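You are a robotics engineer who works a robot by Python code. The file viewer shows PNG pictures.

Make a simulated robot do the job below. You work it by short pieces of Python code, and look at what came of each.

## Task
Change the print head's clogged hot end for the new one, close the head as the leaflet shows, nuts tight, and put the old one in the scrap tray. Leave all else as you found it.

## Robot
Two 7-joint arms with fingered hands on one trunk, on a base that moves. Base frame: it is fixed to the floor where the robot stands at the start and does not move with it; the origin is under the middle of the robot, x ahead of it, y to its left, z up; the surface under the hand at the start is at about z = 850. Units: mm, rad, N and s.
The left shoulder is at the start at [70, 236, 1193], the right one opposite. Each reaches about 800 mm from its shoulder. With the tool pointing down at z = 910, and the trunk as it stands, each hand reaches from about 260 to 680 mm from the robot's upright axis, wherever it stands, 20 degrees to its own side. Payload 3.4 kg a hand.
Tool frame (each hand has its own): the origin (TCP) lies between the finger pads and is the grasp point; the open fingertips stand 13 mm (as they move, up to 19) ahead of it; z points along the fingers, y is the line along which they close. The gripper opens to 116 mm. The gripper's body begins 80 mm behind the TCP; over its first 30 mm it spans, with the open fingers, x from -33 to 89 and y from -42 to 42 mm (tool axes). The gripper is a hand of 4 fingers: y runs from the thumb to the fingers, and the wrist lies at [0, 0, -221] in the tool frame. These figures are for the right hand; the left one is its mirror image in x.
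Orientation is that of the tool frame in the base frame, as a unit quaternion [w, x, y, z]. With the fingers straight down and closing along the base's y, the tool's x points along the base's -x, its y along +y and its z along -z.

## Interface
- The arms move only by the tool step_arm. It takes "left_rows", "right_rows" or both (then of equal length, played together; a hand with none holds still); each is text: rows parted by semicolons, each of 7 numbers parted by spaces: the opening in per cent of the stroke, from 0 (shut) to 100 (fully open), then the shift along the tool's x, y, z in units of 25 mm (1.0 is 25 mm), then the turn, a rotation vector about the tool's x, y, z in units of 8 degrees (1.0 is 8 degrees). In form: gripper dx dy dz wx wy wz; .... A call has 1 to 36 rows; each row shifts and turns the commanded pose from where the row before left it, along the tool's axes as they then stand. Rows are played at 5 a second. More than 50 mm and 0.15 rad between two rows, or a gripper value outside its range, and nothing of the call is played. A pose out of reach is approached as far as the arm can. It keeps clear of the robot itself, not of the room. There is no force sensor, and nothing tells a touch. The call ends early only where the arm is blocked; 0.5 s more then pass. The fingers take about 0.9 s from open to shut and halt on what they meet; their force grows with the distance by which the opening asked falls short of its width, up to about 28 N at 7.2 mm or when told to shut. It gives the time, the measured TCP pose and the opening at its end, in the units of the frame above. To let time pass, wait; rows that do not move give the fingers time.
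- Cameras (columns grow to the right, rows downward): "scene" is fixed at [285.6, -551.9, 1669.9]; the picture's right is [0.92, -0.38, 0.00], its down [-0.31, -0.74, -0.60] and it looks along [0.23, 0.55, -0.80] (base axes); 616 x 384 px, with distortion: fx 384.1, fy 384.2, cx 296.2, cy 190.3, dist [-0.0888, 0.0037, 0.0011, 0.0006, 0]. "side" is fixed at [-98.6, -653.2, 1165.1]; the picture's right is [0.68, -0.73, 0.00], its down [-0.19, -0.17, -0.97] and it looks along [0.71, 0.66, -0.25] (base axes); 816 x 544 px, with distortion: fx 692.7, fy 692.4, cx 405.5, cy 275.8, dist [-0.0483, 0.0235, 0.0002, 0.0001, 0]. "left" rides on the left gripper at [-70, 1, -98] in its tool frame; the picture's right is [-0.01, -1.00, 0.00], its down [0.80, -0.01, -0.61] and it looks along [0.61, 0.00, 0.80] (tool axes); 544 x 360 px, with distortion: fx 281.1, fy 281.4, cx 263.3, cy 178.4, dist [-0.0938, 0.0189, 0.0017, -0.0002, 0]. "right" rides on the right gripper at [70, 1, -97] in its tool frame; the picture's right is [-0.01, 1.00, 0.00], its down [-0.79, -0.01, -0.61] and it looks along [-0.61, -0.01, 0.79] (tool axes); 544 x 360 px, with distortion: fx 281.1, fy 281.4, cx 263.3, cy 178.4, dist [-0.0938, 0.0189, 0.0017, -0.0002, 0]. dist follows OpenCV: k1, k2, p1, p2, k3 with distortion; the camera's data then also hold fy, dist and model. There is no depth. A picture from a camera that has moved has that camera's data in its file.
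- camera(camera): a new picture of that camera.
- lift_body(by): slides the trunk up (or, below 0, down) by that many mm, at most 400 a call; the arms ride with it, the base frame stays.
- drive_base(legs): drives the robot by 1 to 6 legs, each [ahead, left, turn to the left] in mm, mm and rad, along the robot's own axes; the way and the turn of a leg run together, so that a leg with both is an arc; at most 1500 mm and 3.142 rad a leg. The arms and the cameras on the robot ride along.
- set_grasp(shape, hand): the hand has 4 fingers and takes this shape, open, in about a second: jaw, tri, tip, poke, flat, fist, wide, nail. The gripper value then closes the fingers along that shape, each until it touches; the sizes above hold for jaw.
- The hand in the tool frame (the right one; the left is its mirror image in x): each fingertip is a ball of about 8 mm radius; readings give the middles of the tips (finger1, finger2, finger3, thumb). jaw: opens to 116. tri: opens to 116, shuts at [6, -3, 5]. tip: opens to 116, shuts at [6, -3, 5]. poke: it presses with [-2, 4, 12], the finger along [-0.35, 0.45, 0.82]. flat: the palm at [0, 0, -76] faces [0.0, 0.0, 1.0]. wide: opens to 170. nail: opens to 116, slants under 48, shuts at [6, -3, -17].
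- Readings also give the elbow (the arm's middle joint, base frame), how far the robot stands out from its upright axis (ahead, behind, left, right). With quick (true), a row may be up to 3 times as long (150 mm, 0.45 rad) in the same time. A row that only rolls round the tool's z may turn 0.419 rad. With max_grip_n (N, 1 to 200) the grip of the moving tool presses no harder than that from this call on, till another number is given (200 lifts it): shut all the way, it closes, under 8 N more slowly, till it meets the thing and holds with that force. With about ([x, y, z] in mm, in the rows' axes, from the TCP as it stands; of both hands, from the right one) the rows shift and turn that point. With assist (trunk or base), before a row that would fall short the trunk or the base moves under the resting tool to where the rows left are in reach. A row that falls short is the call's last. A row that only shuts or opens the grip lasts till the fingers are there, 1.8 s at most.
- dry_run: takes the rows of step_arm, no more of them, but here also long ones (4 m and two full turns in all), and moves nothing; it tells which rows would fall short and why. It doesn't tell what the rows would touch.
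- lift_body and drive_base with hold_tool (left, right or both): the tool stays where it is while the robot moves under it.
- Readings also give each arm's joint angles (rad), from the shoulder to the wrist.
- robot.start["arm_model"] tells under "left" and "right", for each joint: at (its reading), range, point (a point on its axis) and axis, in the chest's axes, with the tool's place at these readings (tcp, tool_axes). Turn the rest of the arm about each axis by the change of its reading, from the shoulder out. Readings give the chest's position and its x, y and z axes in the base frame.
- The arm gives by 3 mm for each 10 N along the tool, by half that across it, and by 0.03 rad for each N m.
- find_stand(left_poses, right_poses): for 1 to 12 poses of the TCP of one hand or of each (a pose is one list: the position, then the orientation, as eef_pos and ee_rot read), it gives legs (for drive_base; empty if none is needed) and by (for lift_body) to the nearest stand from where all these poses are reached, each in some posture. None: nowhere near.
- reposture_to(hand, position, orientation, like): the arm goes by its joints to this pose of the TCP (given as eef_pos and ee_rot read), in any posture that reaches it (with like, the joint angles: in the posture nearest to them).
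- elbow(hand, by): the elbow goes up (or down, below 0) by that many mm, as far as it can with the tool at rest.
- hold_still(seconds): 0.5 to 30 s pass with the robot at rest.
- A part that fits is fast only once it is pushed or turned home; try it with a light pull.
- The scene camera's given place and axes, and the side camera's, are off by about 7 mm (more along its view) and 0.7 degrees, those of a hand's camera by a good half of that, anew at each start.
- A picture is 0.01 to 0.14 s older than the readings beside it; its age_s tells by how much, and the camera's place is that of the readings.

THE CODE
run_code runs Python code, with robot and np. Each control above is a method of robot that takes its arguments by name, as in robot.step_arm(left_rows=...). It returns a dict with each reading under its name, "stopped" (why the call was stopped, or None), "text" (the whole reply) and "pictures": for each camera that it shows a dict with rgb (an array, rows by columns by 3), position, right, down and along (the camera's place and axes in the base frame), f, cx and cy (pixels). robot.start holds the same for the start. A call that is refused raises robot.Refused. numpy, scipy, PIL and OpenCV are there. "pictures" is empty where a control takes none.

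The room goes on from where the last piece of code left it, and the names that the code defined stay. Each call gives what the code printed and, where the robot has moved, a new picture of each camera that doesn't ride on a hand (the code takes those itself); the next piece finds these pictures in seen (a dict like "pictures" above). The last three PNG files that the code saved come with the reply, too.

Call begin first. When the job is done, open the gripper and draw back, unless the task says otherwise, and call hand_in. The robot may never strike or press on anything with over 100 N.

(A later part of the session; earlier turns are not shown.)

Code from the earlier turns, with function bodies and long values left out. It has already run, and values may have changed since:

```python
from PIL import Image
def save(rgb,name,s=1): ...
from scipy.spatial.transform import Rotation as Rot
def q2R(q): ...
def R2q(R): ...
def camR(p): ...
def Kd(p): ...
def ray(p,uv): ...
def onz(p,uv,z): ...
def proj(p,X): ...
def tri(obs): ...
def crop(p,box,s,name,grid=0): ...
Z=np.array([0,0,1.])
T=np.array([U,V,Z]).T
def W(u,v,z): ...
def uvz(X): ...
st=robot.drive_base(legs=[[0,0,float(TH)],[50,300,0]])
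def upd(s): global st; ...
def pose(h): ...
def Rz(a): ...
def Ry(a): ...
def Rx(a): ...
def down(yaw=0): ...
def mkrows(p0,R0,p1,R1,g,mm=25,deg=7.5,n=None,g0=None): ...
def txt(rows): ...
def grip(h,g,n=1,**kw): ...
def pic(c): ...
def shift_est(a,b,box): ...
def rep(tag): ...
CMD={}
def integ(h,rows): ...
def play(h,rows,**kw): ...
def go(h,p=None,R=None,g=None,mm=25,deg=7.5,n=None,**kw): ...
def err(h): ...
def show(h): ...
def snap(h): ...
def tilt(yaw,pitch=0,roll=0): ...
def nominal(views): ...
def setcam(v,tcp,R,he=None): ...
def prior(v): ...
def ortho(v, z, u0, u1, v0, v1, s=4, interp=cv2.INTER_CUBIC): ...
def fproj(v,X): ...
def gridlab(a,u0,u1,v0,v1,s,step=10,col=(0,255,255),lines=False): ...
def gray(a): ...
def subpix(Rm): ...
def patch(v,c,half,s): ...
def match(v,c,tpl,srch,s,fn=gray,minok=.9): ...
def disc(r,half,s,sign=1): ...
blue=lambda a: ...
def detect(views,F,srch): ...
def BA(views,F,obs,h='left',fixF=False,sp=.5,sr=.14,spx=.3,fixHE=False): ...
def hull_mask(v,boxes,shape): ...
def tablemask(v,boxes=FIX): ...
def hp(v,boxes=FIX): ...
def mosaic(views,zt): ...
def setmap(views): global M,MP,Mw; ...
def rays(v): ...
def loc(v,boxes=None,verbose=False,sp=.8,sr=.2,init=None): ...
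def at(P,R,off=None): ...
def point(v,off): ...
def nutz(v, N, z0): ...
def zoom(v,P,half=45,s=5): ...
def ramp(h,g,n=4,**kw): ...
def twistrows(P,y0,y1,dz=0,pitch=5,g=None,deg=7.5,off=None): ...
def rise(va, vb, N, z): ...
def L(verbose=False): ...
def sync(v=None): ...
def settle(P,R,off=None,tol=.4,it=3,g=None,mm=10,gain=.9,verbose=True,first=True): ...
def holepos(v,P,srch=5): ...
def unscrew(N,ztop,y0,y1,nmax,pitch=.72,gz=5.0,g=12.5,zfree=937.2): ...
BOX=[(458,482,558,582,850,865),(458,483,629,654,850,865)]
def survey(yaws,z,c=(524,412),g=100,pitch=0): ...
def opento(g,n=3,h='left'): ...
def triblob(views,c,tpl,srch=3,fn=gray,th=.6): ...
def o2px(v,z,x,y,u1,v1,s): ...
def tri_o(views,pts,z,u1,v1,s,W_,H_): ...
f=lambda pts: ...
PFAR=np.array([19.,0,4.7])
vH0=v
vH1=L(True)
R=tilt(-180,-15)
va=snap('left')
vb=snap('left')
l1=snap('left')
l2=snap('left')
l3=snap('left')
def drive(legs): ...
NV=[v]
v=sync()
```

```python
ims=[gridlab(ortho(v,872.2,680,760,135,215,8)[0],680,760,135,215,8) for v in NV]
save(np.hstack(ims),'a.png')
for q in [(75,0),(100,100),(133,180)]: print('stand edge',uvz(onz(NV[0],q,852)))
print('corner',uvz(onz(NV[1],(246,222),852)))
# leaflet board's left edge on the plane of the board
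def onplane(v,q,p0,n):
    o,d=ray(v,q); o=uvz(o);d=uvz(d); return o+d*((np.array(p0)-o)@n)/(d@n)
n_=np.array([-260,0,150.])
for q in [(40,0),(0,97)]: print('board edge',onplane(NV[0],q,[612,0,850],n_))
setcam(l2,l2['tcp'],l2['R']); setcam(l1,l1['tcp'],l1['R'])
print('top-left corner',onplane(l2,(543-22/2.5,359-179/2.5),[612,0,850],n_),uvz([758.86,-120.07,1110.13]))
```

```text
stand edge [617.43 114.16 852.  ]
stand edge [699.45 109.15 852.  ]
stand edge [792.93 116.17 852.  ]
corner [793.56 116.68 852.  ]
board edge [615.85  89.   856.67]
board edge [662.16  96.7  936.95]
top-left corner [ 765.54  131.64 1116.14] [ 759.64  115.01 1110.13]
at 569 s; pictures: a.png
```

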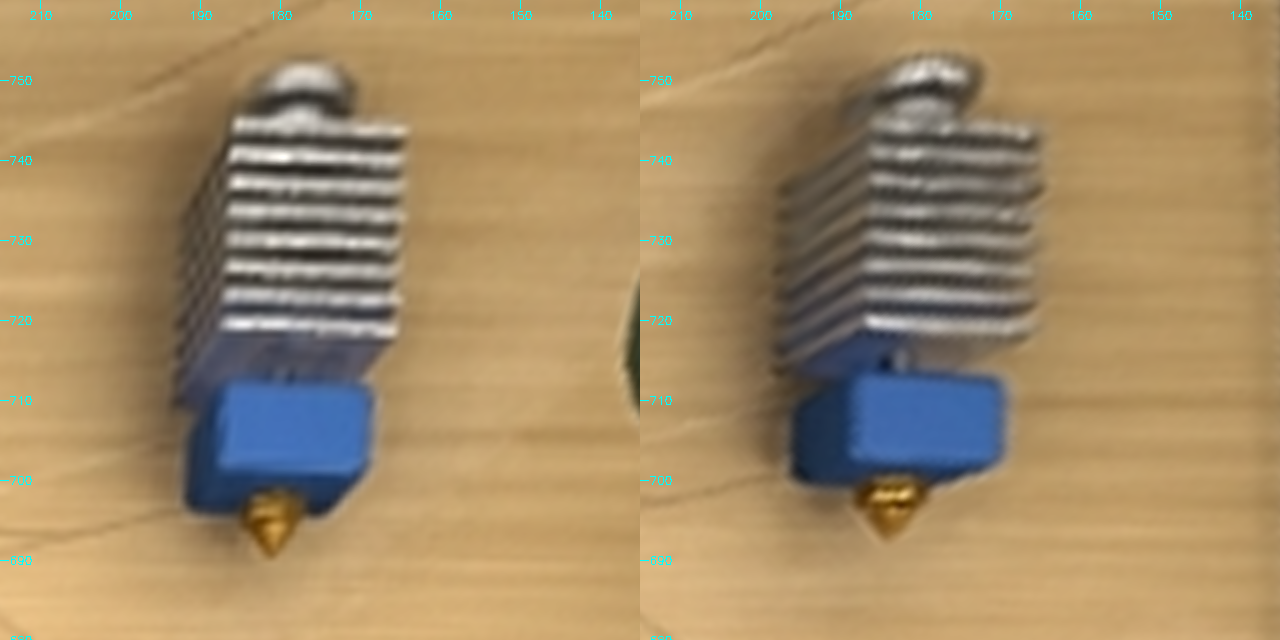

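```python
NH=np.array([727.6,175.8])
RL=T@Rz(-3)@Rx(-14)@T.T@tilt(-180,-15)
print('wrist',uvz(at([*NH,864.5],RL,PFAR)+RL@np.array([0,0,-221])))
go('left',at([727,250,950],RL,PFAR),RL,g=31,mm=12); show('left')
go('left',at([727,200,905],RL,PFAR),RL,mm=10); show('left')
v=sync(); print(point(v,PFAR),v['cc'],uvz(v['ptcp']-v['tcp']))
save(v['rgb'],'a.png',2)
```

```text
wrist [ 770.43  227.56 1080.81]
left uvz [709.8  254.75 959.9 ] ypr [173.33 -14.65  14.53] err [-0.21  1.57  0.73] [-0.04  0.12  0.05] open 35.3 q [ 1.42  0.27 -1.35  0.8   1.67 -1.73 -1.13] t 570.8
left uvz [711.3  203.71 914.6 ] ypr [173.33 -14.65  14.53] err [1.29 0.53 0.43] [-0.04  0.12  0.05] open 35.3 q [ 1.38  0.1  -1.37  0.63  1.64 -1.66 -1.14] t 572.7
[727.08 198.67 904.96] 0.7094192099197791 [-1.17 -1.81 -0.41]
at 573 s; pictures: scene, side, a.png
```

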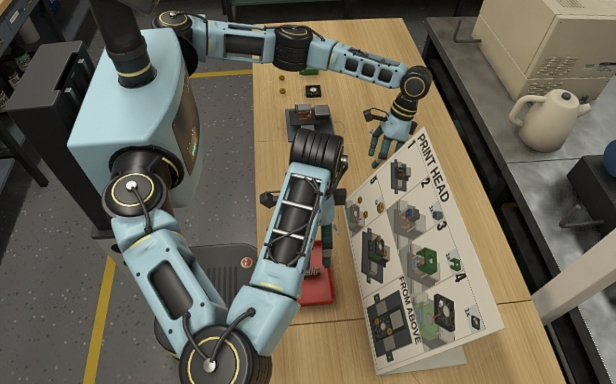

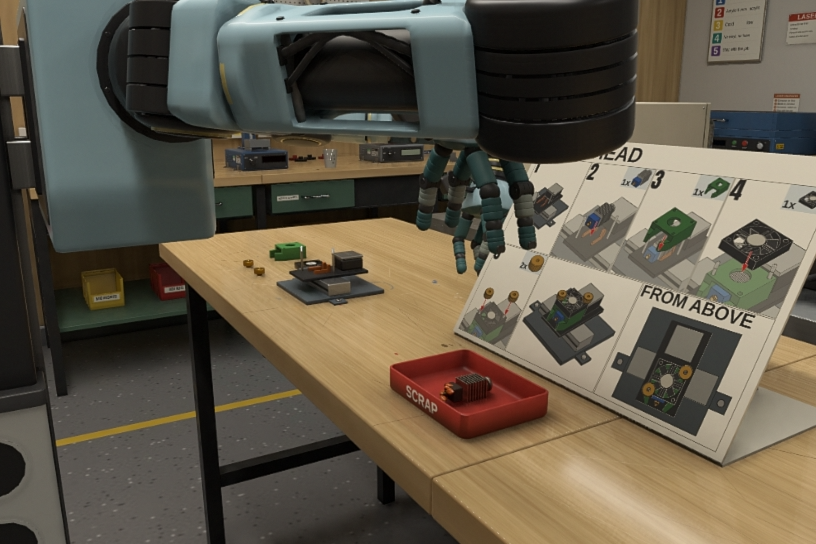

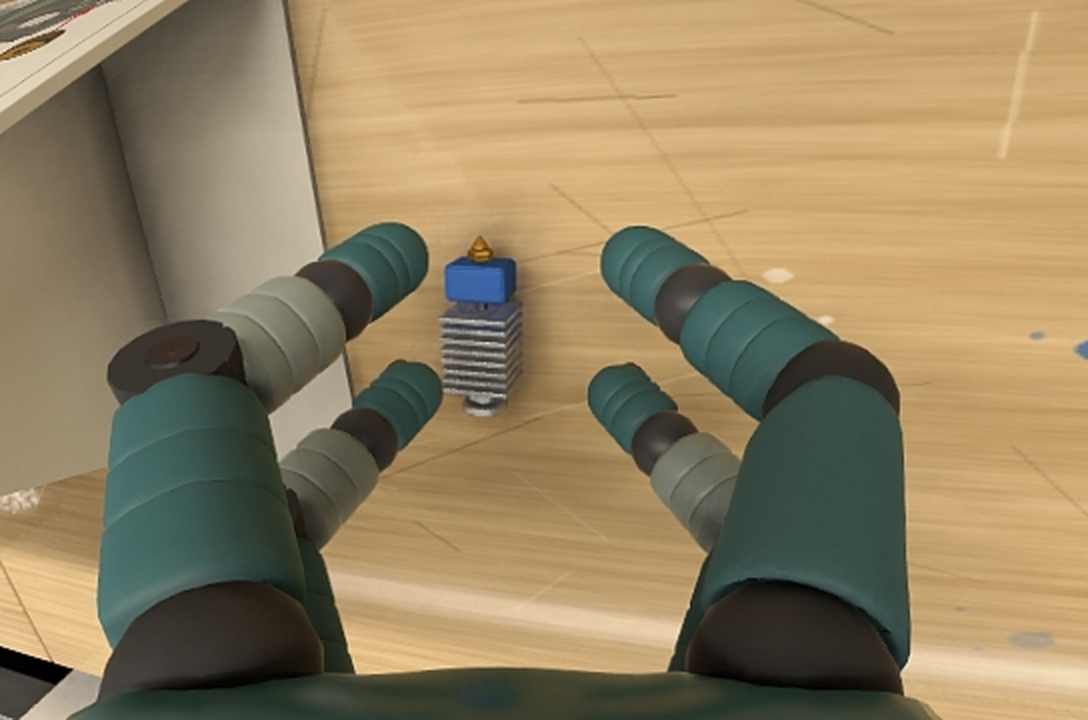

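```python
def plane_of(v,q1,q2):
    o,d1=ray(v,q1);_,d2=ray(v,q2); n=np.cross(d1,d2); return o,n/np.linalg.norm(n)
o1,n1=plane_of(v,(93,0),(0,66))
for q in [(40,0),(0,99)]:
    o,d=ray(NV[0],q); print('edge',uvz(o+d*((o1-o)@n1)/(d@n1)))
for q in [(93,0),(0,66)]: print('on plane',onplane(v,q,[612,0,850],n_))
p0,R0=CMD['left']
rows=mkrows(p0,R0,at([*NH,890],RL,PFAR),RL,31,n=1)+mkrows(at([*NH,890],RL,PFAR),RL,at([*NH,864.5],RL,PFAR),RL,31,n=1)
print(robot.dry_run(left_rows=txt(rows))['text']); print(st['chest position'])
save(ortho(v,872.2,690,760,140,210,8)[0],'a.png')
Image.fromarray(gridlab(ortho(v,872.2,690,760,140,210,10)[0],690,760,140,210,10)).save('a.png')
```

```text
edge [615.29  96.7  867.44]
edge [658.65 109.05 949.58]
on plane [613.54  74.43 852.67]
on plane [655.08  73.53 924.66]
every row is in reach
left fingertips at the last pose, as now bent (base frame): [[704.0, -58.0, 881.0], [737.0, -74.0, 871.0], [755.0, -26.0, 859.0], [722.0, -12.0, 868.0]]
[189.1, 83.1, 1191.7]
at 573 s; pictures: scene, side, a.png
```

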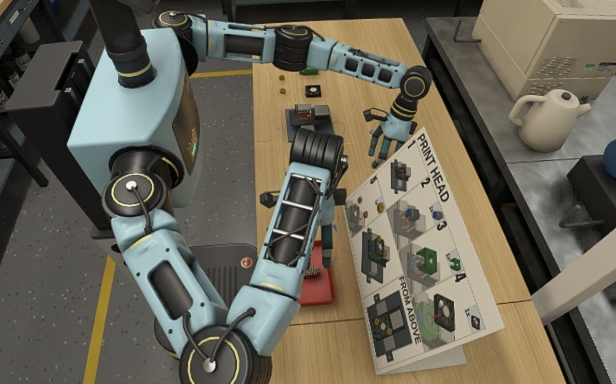

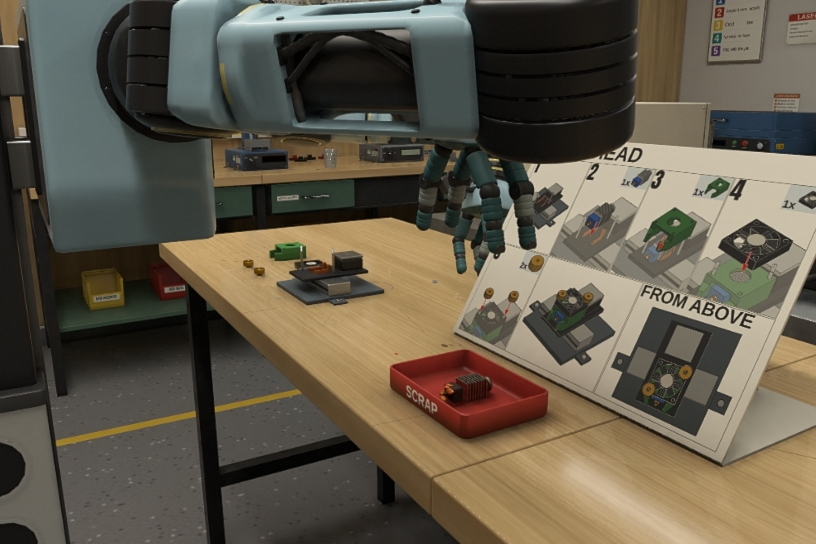

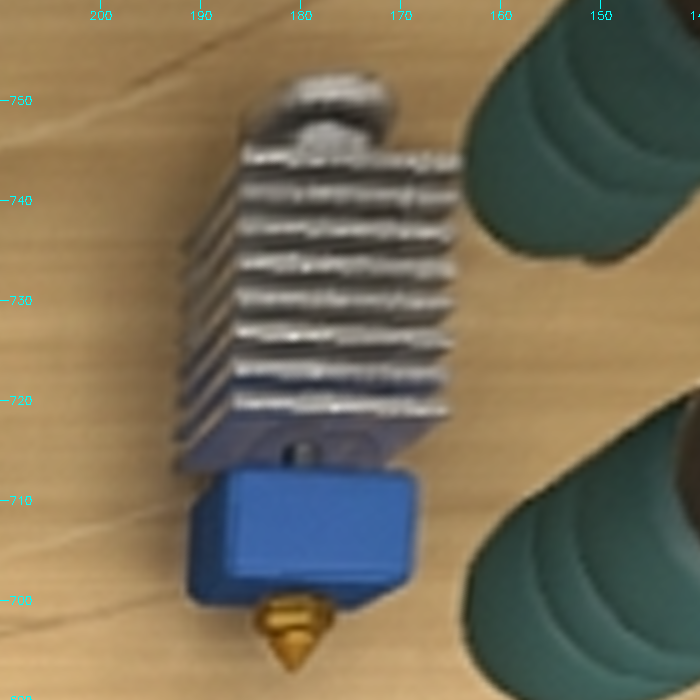

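```python
BOX.append((688,758,160,192,850,874)); BOX.append((600,800,60,125,850,870))
NH=np.array([727.8,175.8])
go('left',at([*NH,895],RL,PFAR),RL,mm=6); v=sync(); print(point(v,PFAR),v['cc'],uvz(v['ptcp']-v['tcp']))
v=settle([*NH,865.7],RL,PFAR,mm=5,tol=.7,it=2); show('left')
save(v['rgb'],'a.png',2)
```

```text
[726.86 174.3  895.37] 0.669093628333439 [-0.84 -2.52 -0.53]
settled [727.57 176.03 865.42] e [ 0.23 -0.23  0.28] k 1 cc 0.59 rot [-0.1   0.26 -0.09]
left uvz [711.65 182.42 875.6 ] ypr [173.34 -14.68  14.42] err [0.96 3.33 0.86] [0.07 0.13 0.04] open 35.3 q [ 1.34 -0.07 -1.37  0.37  1.6  -1.59 -1.25] t 577.9
at 578 s; pictures: scene, side, a.png
```

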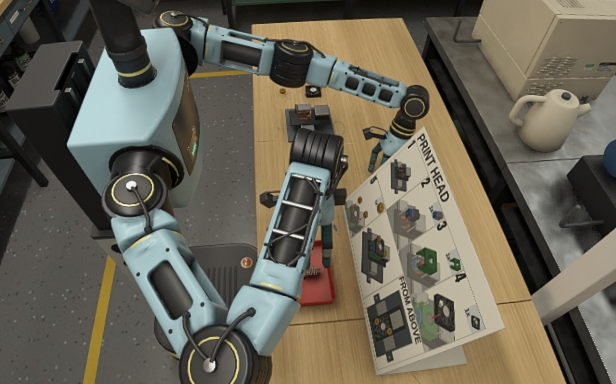

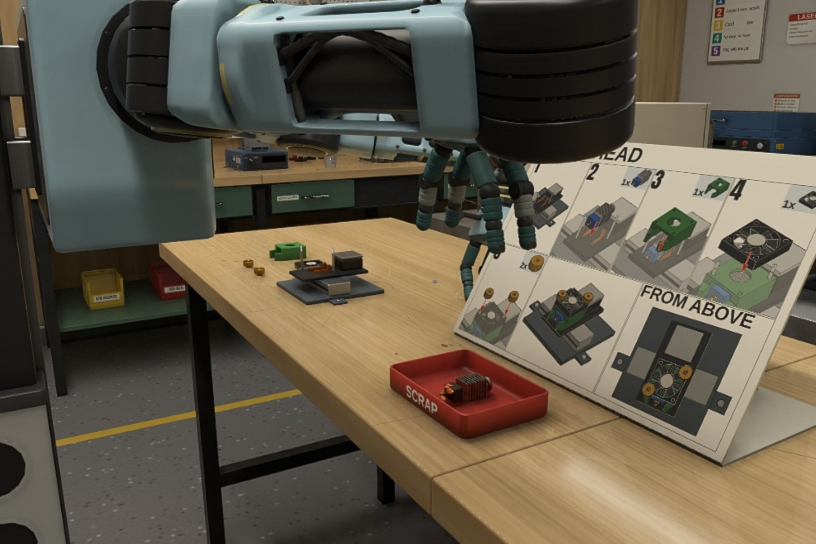

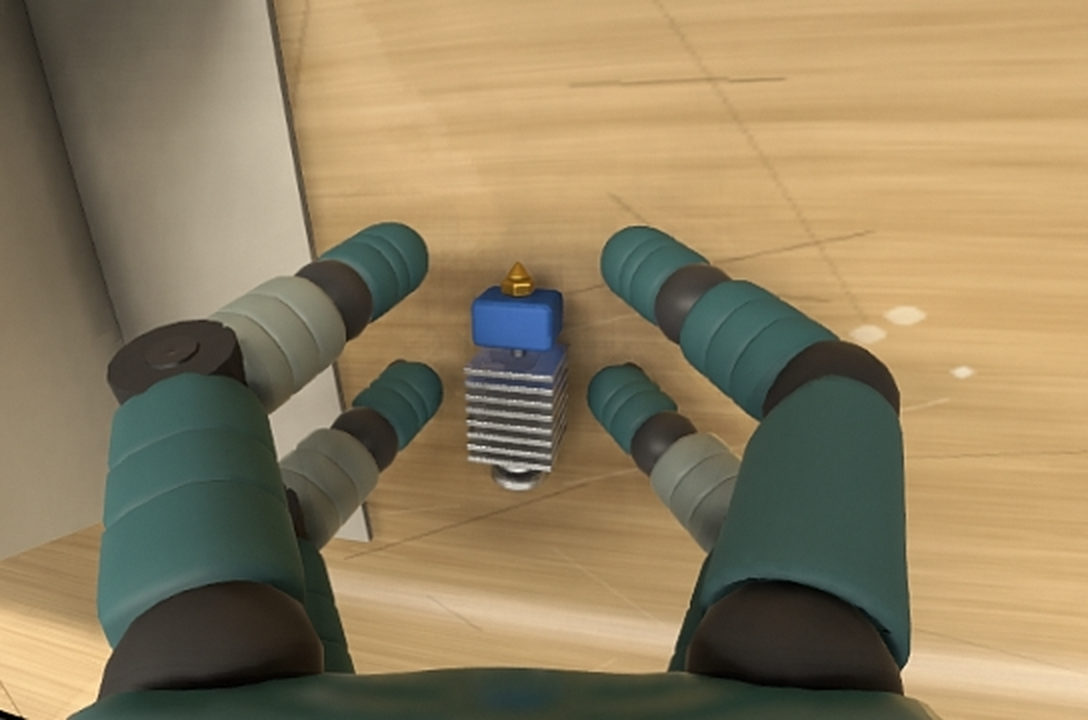

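```python
ramp('left',22,2); ramp('left',12.5,4); grip('left',12.5,2); print(st['left_opening'],st['left_fingertips'])
va=L(True)
go('left',CMD['left'][0]+Z*12,mm=3); vb=L(True); print(st['left_opening'],st['left_fingertips'])
go('left',at([700,265,890],RL,PFAR),RL,mm=10); vc=sync(); show('left')
save(np.hstack([x['rgb'][80:290,160:360] for x in (va,vb,vc)]),'a.png',2.4)
```

```text
18.4 [[-18.8, 4.3, -0.6], [19.5, 17.3, 4.1], [18.5, -17.2, 4.0], [-17.6, -9.2, 1.0]]
loc [710.4  179.46 874.66] -cmd [-0.29  0.36 -0.08] [-0.22  0.26 -0.08] -read [-1.12 -2.71 -0.94] cc 0.59 n 13228 sd [0.1  0.13 0.3 ]
loc [710.03 180.51 886.94] -cmd [-0.66  1.41  0.2 ] [-0.24  0.19 -0.07] -read [ 0.76 -3.46 -1.46] cc 0.63 n 12979 sd [0.11 0.15 0.3 ]
17.4 [[-18.6, 3.0, -0.9], [19.5, 16.4, 3.8], [18.6, -16.3, 3.4], [-17.6, -9.2, 1.0]]
left uvz [681.76 273.02 900.3 ] ypr [173.31 -14.76  14.56] err [-0.03  2.77  0.6 ] [-0.05  0.23  0.04] open 17.4 q [ 1.3   0.43 -1.36  1.04  1.65 -1.64 -1.07] t 586.2
at 586 s; pictures: scene, side, a.png
```

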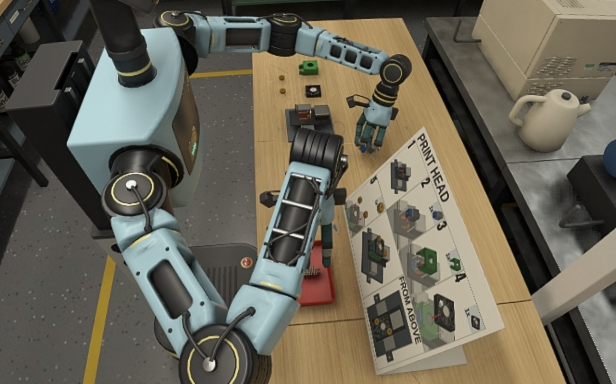

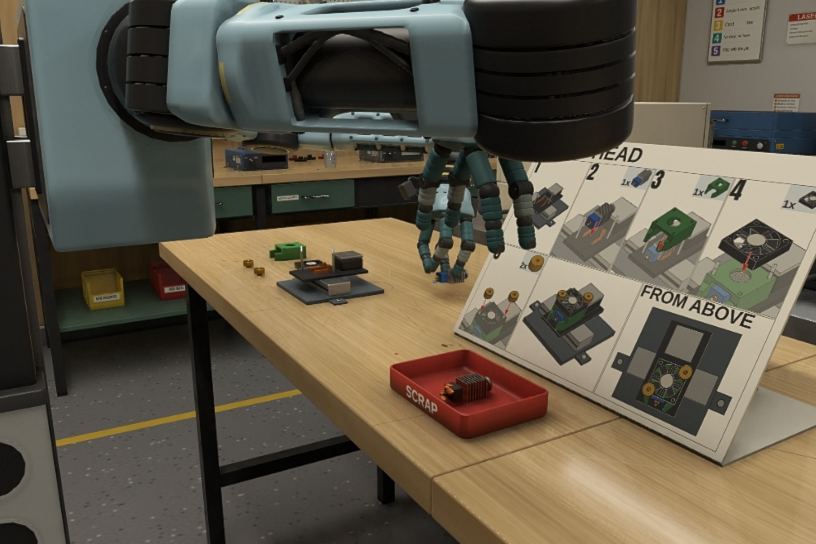

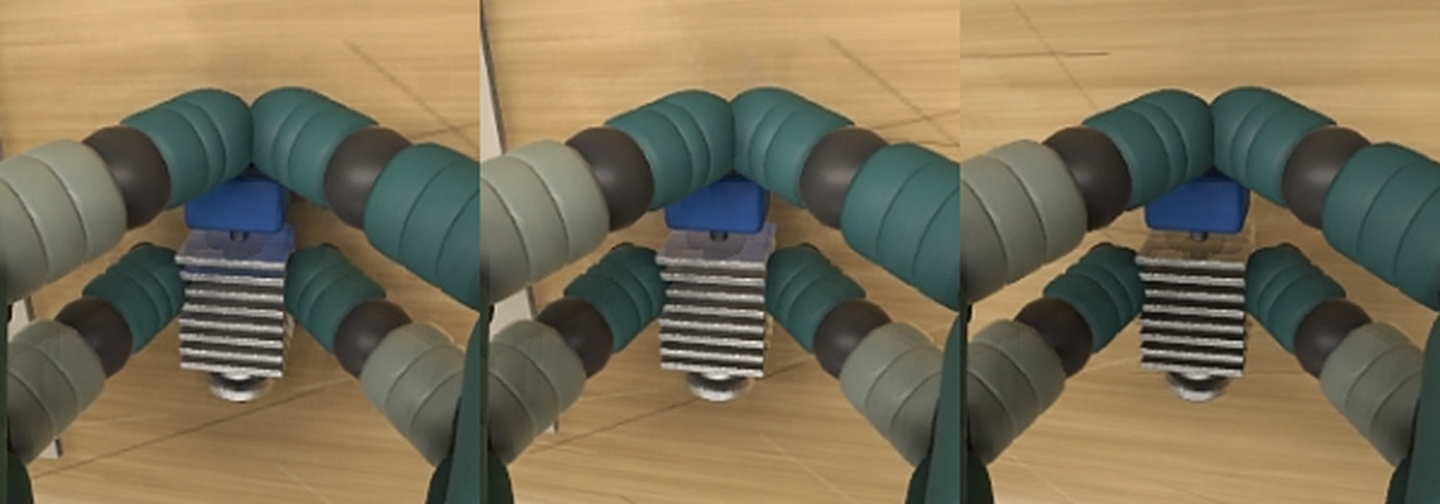

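```python
NP=np.array([560.,255.]); RL2=T@Rx(-12)@T.T@tilt(-180,-15)
go('left',at([*NP,890],RL2,PFAR),RL2,mm=12); v=sync(); print(point(v,PFAR),v['cc'])
go('left',at([*NP,868],RL2,PFAR),RL2,mm=4); v=L(); print(point(v,PFAR),uvz(v['ptcp']-v['cmd'][0]))
for k in range(3):
    go('left',CMD['left'][0]-Z*1.4); v=L(); lag=uvz(v['ptcp']-v['cmd'][0]); print(point(v,PFAR),lag)
    if lag[2]>1.3 or point(v,PFAR)[2]<865.2: break
va=v
opento(30,6); vb=sync()
go('left',CMD['left'][0]+Z*50,mm=8); vc=sync()
save(np.hstack([x['rgb'][80:290,160:360] for x in (va,vb,vc)]),'a.png',2.4)
```

```text
[559.04 254.71 888.63] 0.7839317920515324
[560.83 254.66 868.71] [ 0.89 -0.38  0.81]
[560.87 254.39 866.78] [ 0.93 -0.66  0.28]
[560.84 254.61 866.13] [ 0.9  -0.43  1.04]
[561.04 255.05 864.75] [1.09 0.   1.06]
at 597 s; pictures: scene, side, a.png
```

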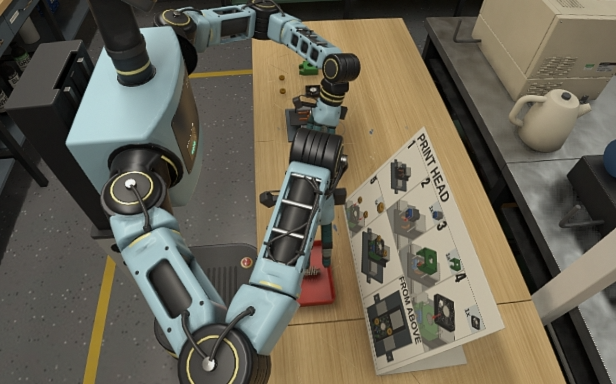

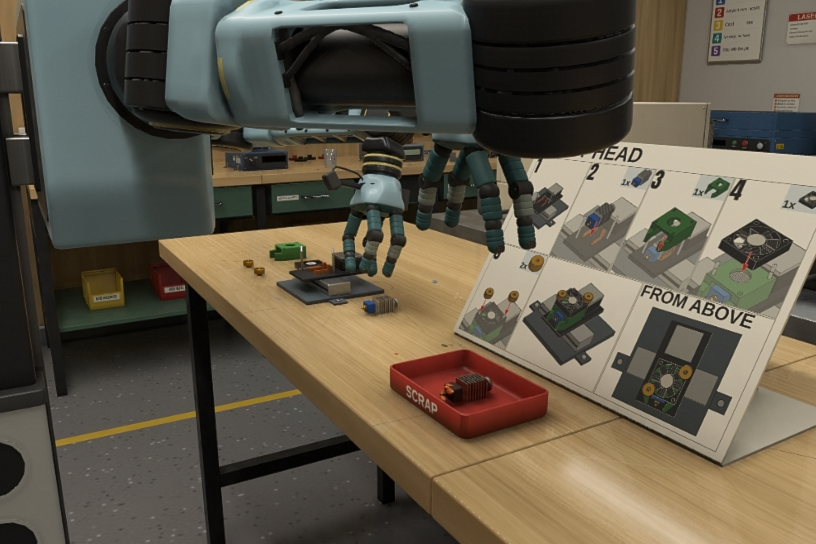

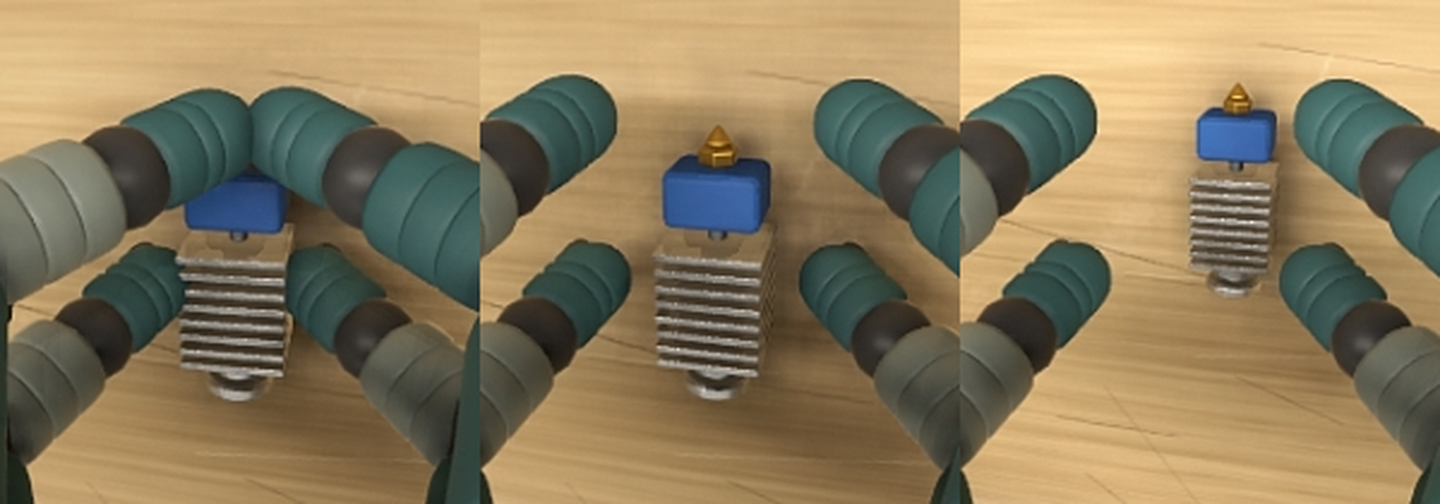

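```python
BOX=[b for b in BOX if b[0]!=688]+[(522,590,240,270,850,874)]
go('left',W(600,260,1000),down(-180),mm=15)
drive([[-98,0,0],[0,165,0]])
sync()
SV4=survey([-180,-250,-90,-20],952)
go('left',W(524,400,955),tilt(-90,-15),mm=15); SV4.append(sync())
go('left',W(510,412,950),tilt(-180,-15),mm=15); SV4.append(sync())
for v in SV4: print(uvz(v['ptcp']-v['tcp']),v['cc'])
ims=[gridlab(ortho(v,896,498,554,384,440,8)[0],498,554,384,440,8) for v in SV4]
save(np.vstack([np.hstack(ims[:3]),np.hstack(ims[3:])]),'a.png')
```

```text
base [ 50.99 299.96   0.  ] -0.287
left uvz [ 499.2   426.51 1002.8 ] ypr [-179.65    0.26    0.19] err [0. 0. 0.] [-0.19 -0.26  0.  ] open 33.7 q [ 1.44  0.67 -1.33  1.84  1.51 -1.75 -0.43] t 602.2
right uvz [ 403.84   95.79 1038.2 ] ypr [ 0.69 -0.08  0.24] err [0. 0. 0.] [ 0.24 -0.08  0.  ] open 116.2 q [ 1.44  1.14 -1.19  2.32  1.71 -1.8  -0.38] t 602.2
[0.66 0.6  0.17] 0.8696736528828317
[ 0.07 -0.71  0.41] 0.8985086298824363
[ 0.17 -0.09 -0.56] 0.8815174435269166
[-0.9   0.13  0.25] 0.8889025325789949
[-1.08  0.27  0.19] 0.9115504597132696
[ 0.29 -0.86  0.88] 0.8423654848936254
at 619 s; pictures: scene, side, a.png
```

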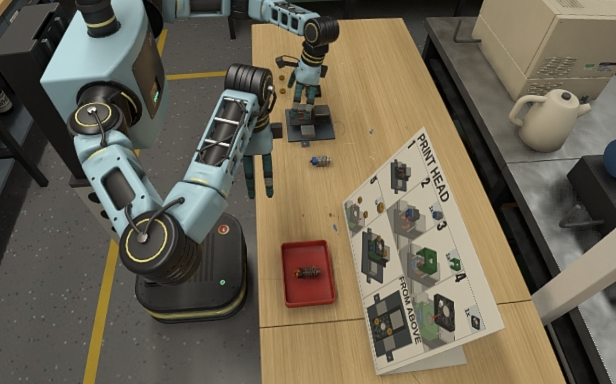

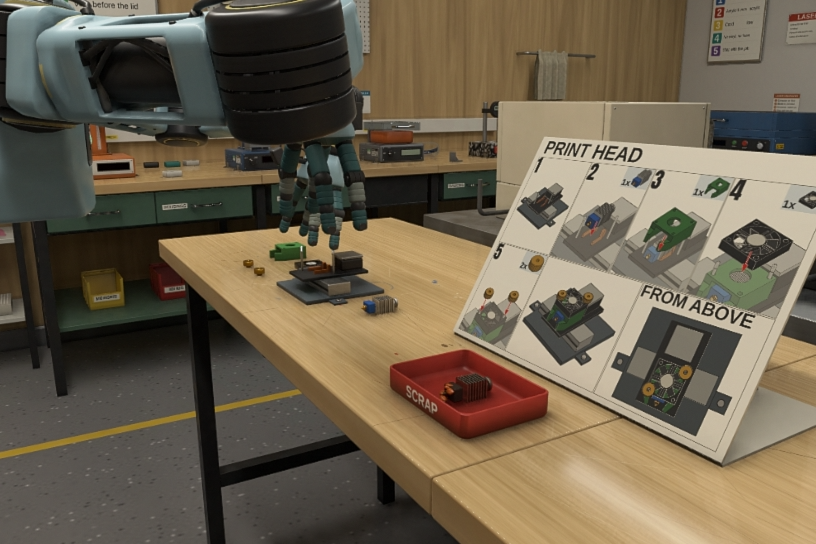

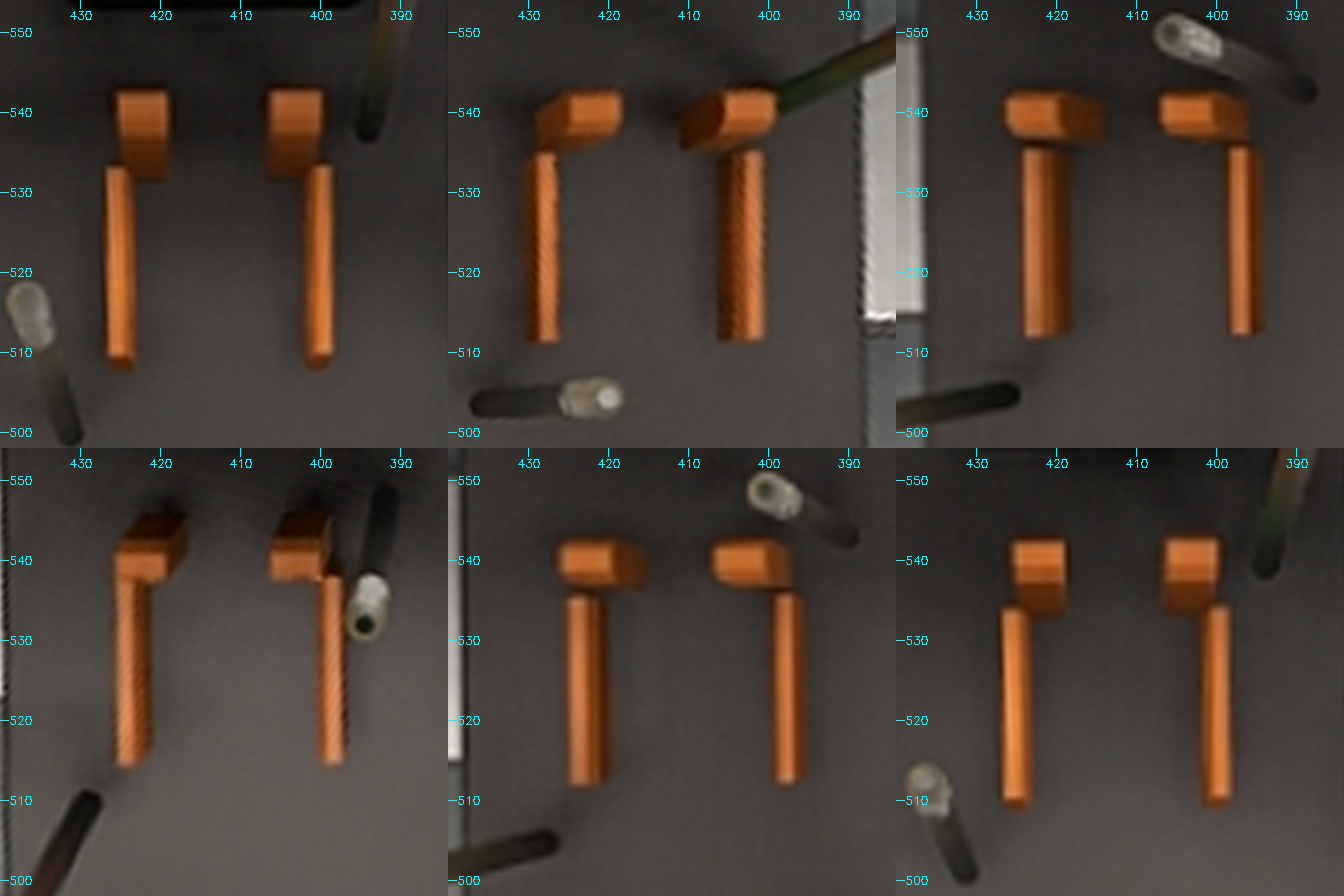

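```python
R=tilt(-180,-15)
go('left',W(520,400,985),R,mm=15)
go('left',at([561,255,985],R,PFAR),R,g=31,mm=15)
go('left',at([561,255,895],R,PFAR),R,mm=12); v=sync(); print(point(v,PFAR),v['cc'])
a=gridlab(ortho(v,872.2,525,590,230,280,12)[0],525,590,230,280,12,5)
b=gridlab(ortho(vH0,906.4,525-41.5,590-41.5,230+157.3,280+157.3,12)[0],525-41.5,590-41.5,230+157.3,280+157.3,12,5)
save(np.hstack([a[:779,:599],b[:779,:599]]),'a.png')
```

```text
[560.35 254.13 893.16] 0.855771595503135
at 625 s; pictures: scene, side, a.png
```

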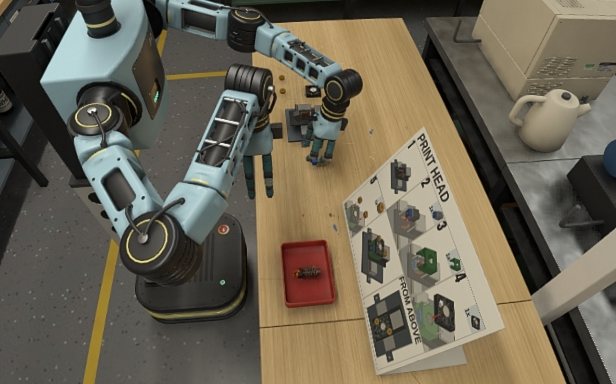

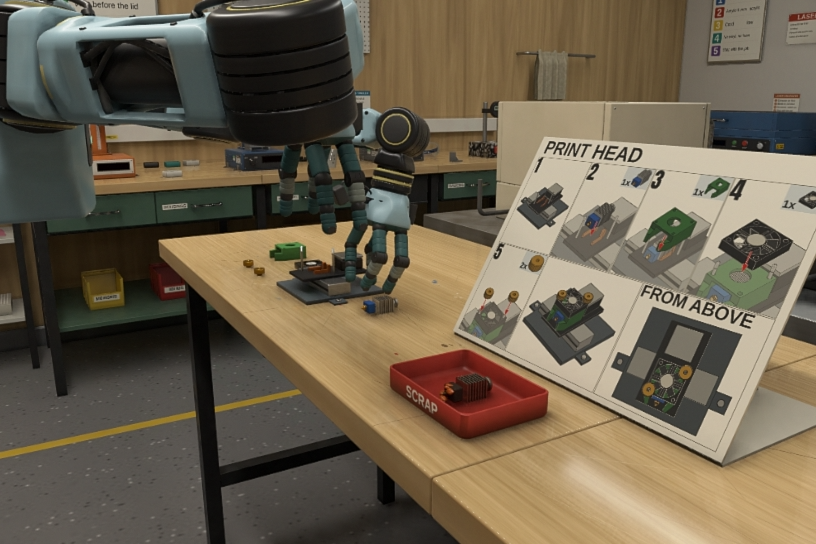

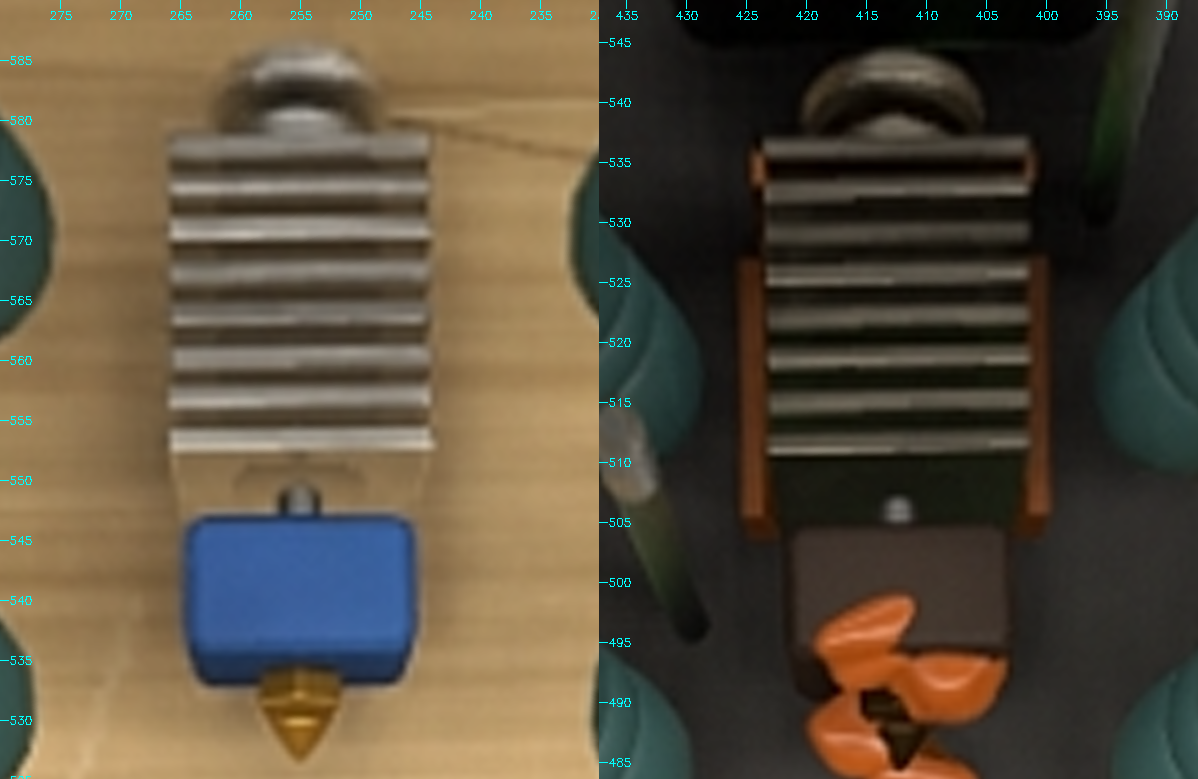

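```python
NP=np.array([561.3,255.0])
v=settle([*NP,865.7],R,PFAR,mm=6,tol=.45); vN0=v
ramp('left',22,2); ramp('left',13,4); grip('left',13,2); print(st['left_opening'],st['left_fingertips'])
vN1=L(True); print(point(vN1,PFAR))
go('left',CMD['left'][0]+Z*15,mm=3); vN2=L(True); print(point(vN2,PFAR),st['left_opening'],st['left_fingertips'])
def inhand(v,off,P,Rn,z,box,s):
    # top view of the held thing as if the hand stood at its target pose
    w=dict(v); setcam(w,at(P,Rn,off),Rn)
    return gridlab(ortho(w,z,*box,s)[0],*box,s,5)
PH=point(vH1,PFAR); RH=vH1['pR']; print(PH)
save(np.hstack([inhand(x,PFAR,PH,RH,906.4,(485,550,394,430),12) for x in (vH1,vN1,vN2)]),'a.png')
```

```text
settled [561.9  254.66 866.74] e [-0.6   0.34 -1.04] k 3 cc 0.82 rot [-0.08  0.34  0.2 ]
14.6 [[-19.5, 15.6, 3.3], [18.7, 16.4, 5.2], [19.0, -17.1, 5.0], [-18.8, -15.2, 5.0]]
loc [544.87 254.52 876.61] -cmd [ 0.41 -0.31  0.93] [-0.08  0.26  0.2 ] -read [-0.45 -1.14 -1.89] cc 0.83 n 16066 sd [0.03 0.06 0.07]
[561.96 254.56 867.07]
loc [544.18 255.09 891.37] -cmd [-0.28  0.26  0.69] [-0.1   0.28  0.19] -read [-0.27 -1.34 -1.33] cc 0.82 n 15051 sd [0.04 0.06 0.07]
[561.26 255.13 881.82] 14.8 [[-19.5, 15.6, 3.3], [18.7, 16.4, 5.2], [19.0, -17.1, 5.0], [-18.8, -15.2, 5.0]]
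[519.79 412.12 900.28]
at 634 s; pictures: scene, side, a.png
```

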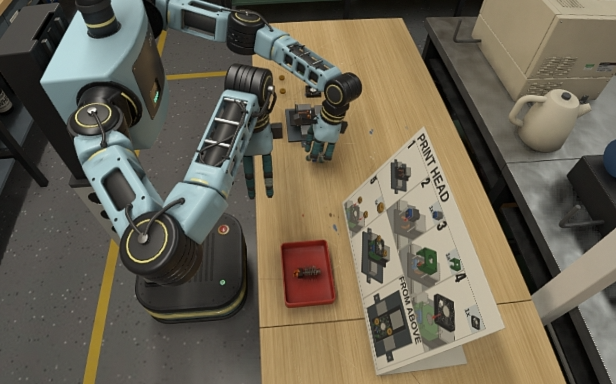

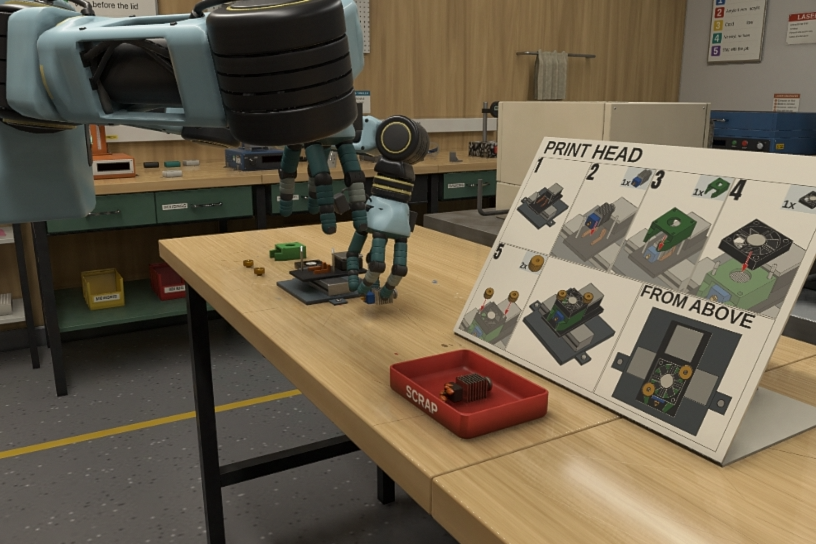

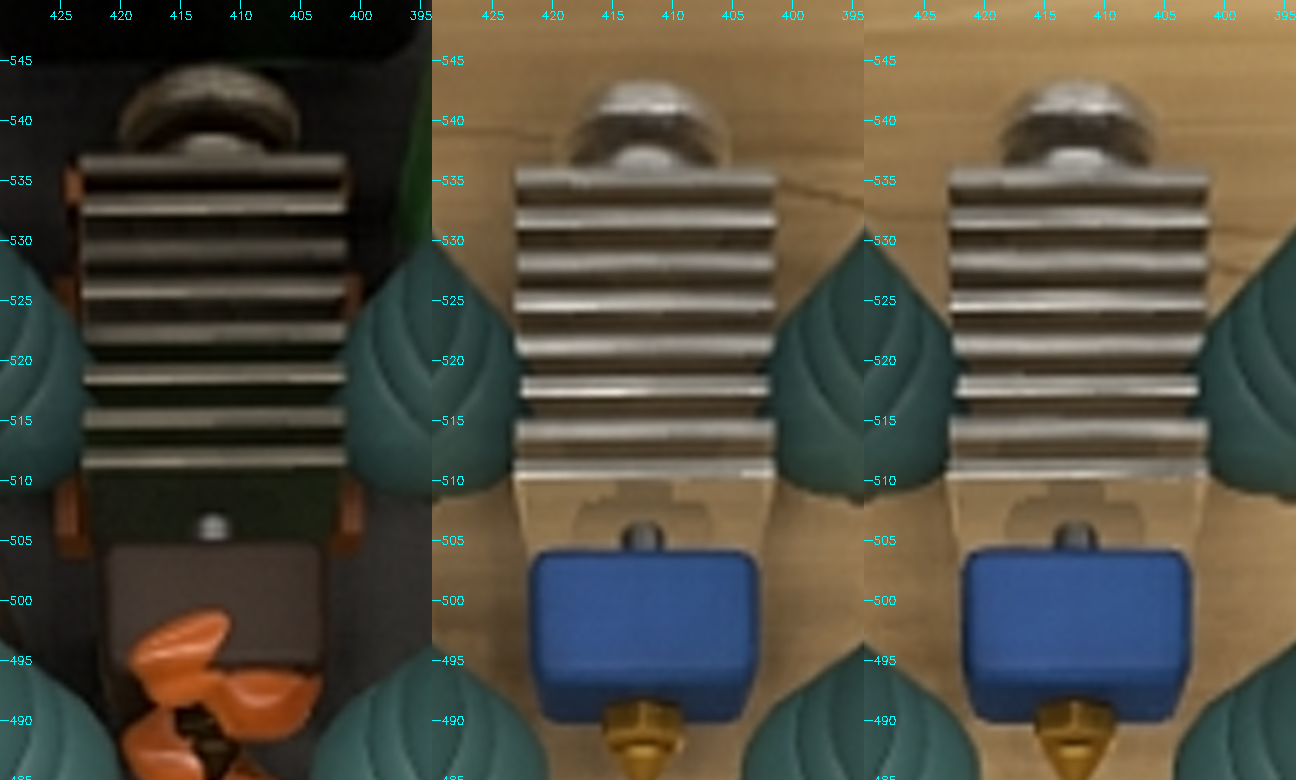

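```python
ramp('left',11,2); print(st['left_opening'],st['left_fingertips'])
sync(); BOX=[b for b in BOX if b[0]!=522]
go('left',at([*NP,965],R,PFAR),R,mm=10)
TP=np.array([520.3,412.25])
go('left',at([*TP,965],R,PFAR),R,mm=12); sync()
v=settle([*TP,940],R,PFAR,mm=6,tol=.6,it=1)
v=settle([*TP,917],R,PFAR,mm=5,tol=.35,it=4); vN3=v
save(np.hstack([inhand(x,PFAR,[*TP,901.3],R,906.4,(485,550,394,430),12) for x in (vN1,vN3)]),'a.png')
save(v['rgb'][80:290,160:360],'b.png',4)
```

```text
12.7 [[-19.2, 14.0, 3.4], [19.2, 17.5, 6.2], [19.0, -17.3, 5.9], [-17.7, -14.1, 4.9]]
settled [520.36 411.98 939.42] e [-0.06  0.27  0.58] k 0 cc 0.87 rot [0.03 0.33 0.26]
settled [520.8  411.99 917.79] e [-0.5   0.26 -0.79] k 4 cc 0.88 rot [-0.03  0.29  0.25]
at 647 s; pictures: scene, side, a.png, b.png
```

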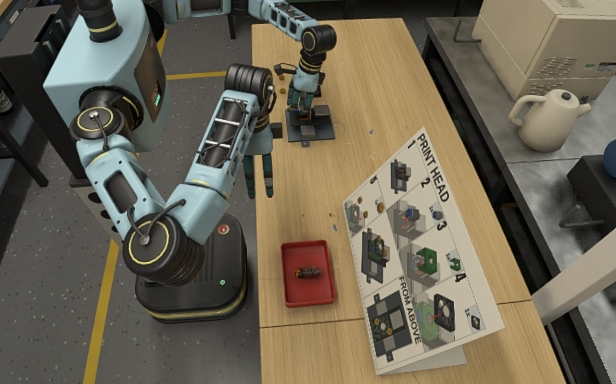

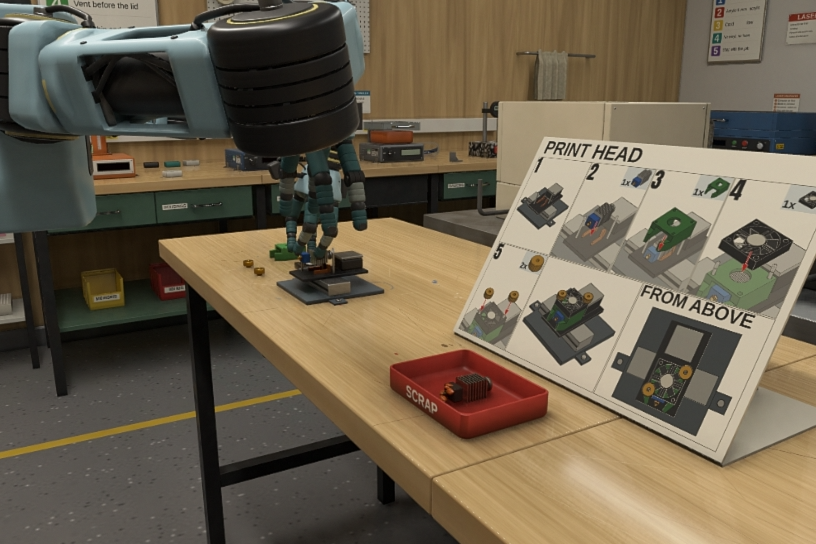

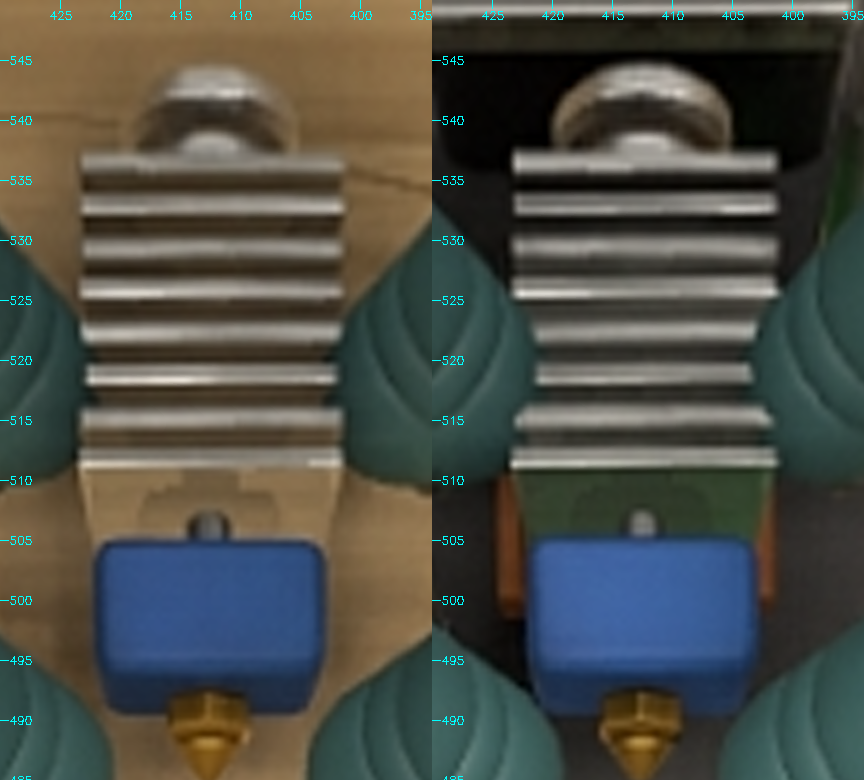

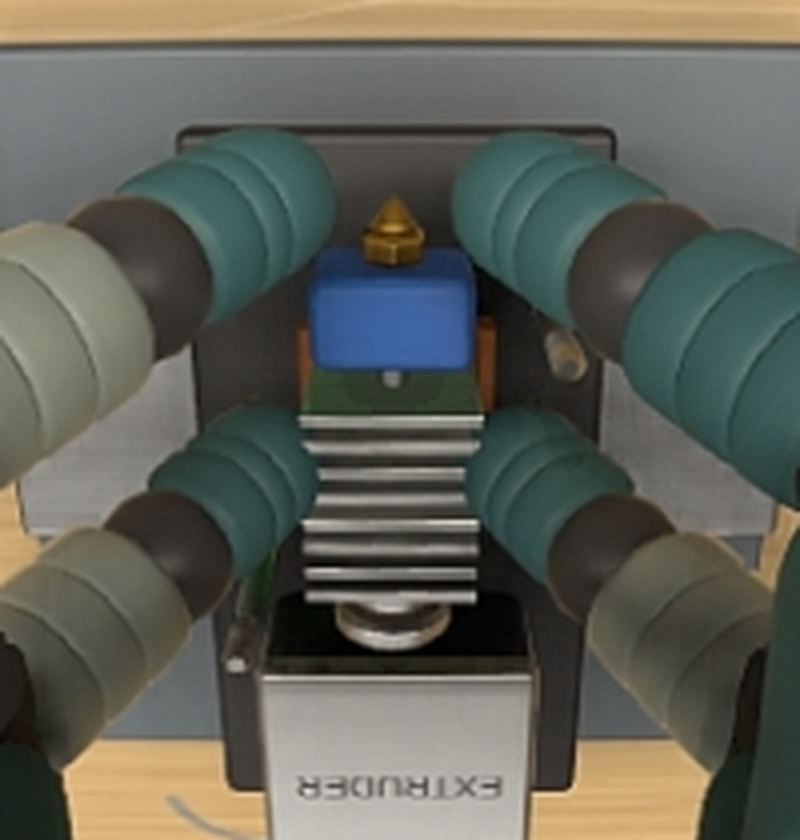

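```python
def descend(XY,off,zs,v,gain=.5,maxlag=2.2,mm=2):
    out=[]
    for z in zs:
        e=np.array([*XY,0])-point(v,off); e[2]=0
        pc=uvz(CMD['left'][0]+CMD['left'][1]@off)
        go('left',CMD['left'][0]+Z*(z-pc[2])+gain*W(*e),mm=mm); v=L(); out.append(v)
        p=point(v,off); print('z',z,'at',p,'lag %.2f'%(p[2]-z),'rot',uvz(Rot.from_matrix(v['pR']@CMD['left'][1].T).as_rotvec(degrees=True)),st['left_opening'])
        if p[2]-z>maxlag: print('held up'); break
    return out
vs=descend(TP,PFAR,[914,911,908,905,902.5,900.5],vN3)
save(np.hstack([gridlab(ortho(x,906.4,485,550,394,430,12)[0],485,550,394,430,12,5) for x in (vH1,vs[-1])]),'a.png')
save(vs[-1]['rgb'][80:290,160:360],'b.png',4)
```

```text
z 914 at [520.28 412.28 913.8 ] lag -0.20 rot [0.   0.34 0.25] 12.5
z 911 at [520.6  412.76 910.85] lag -0.15 rot [-0.01  0.34  0.29] 12.5
z 908 at [520.44 411.18 908.77] lag 0.77 rot [-0.03  0.31  0.27] 12.5
z 905 at [520.42 412.1  904.69] lag -0.31 rot [-0.05  0.32  0.31] 12.5
z 902.5 at [520.26 411.9  902.78] lag 0.28 rot [-0.01  0.31  0.32] 12.5
z 900.5 at [520.22 411.88 901.5 ] lag 1.00 rot [-0.    0.25  0.35] 12.5
at 653 s; pictures: scene, side, a.png, b.png
```

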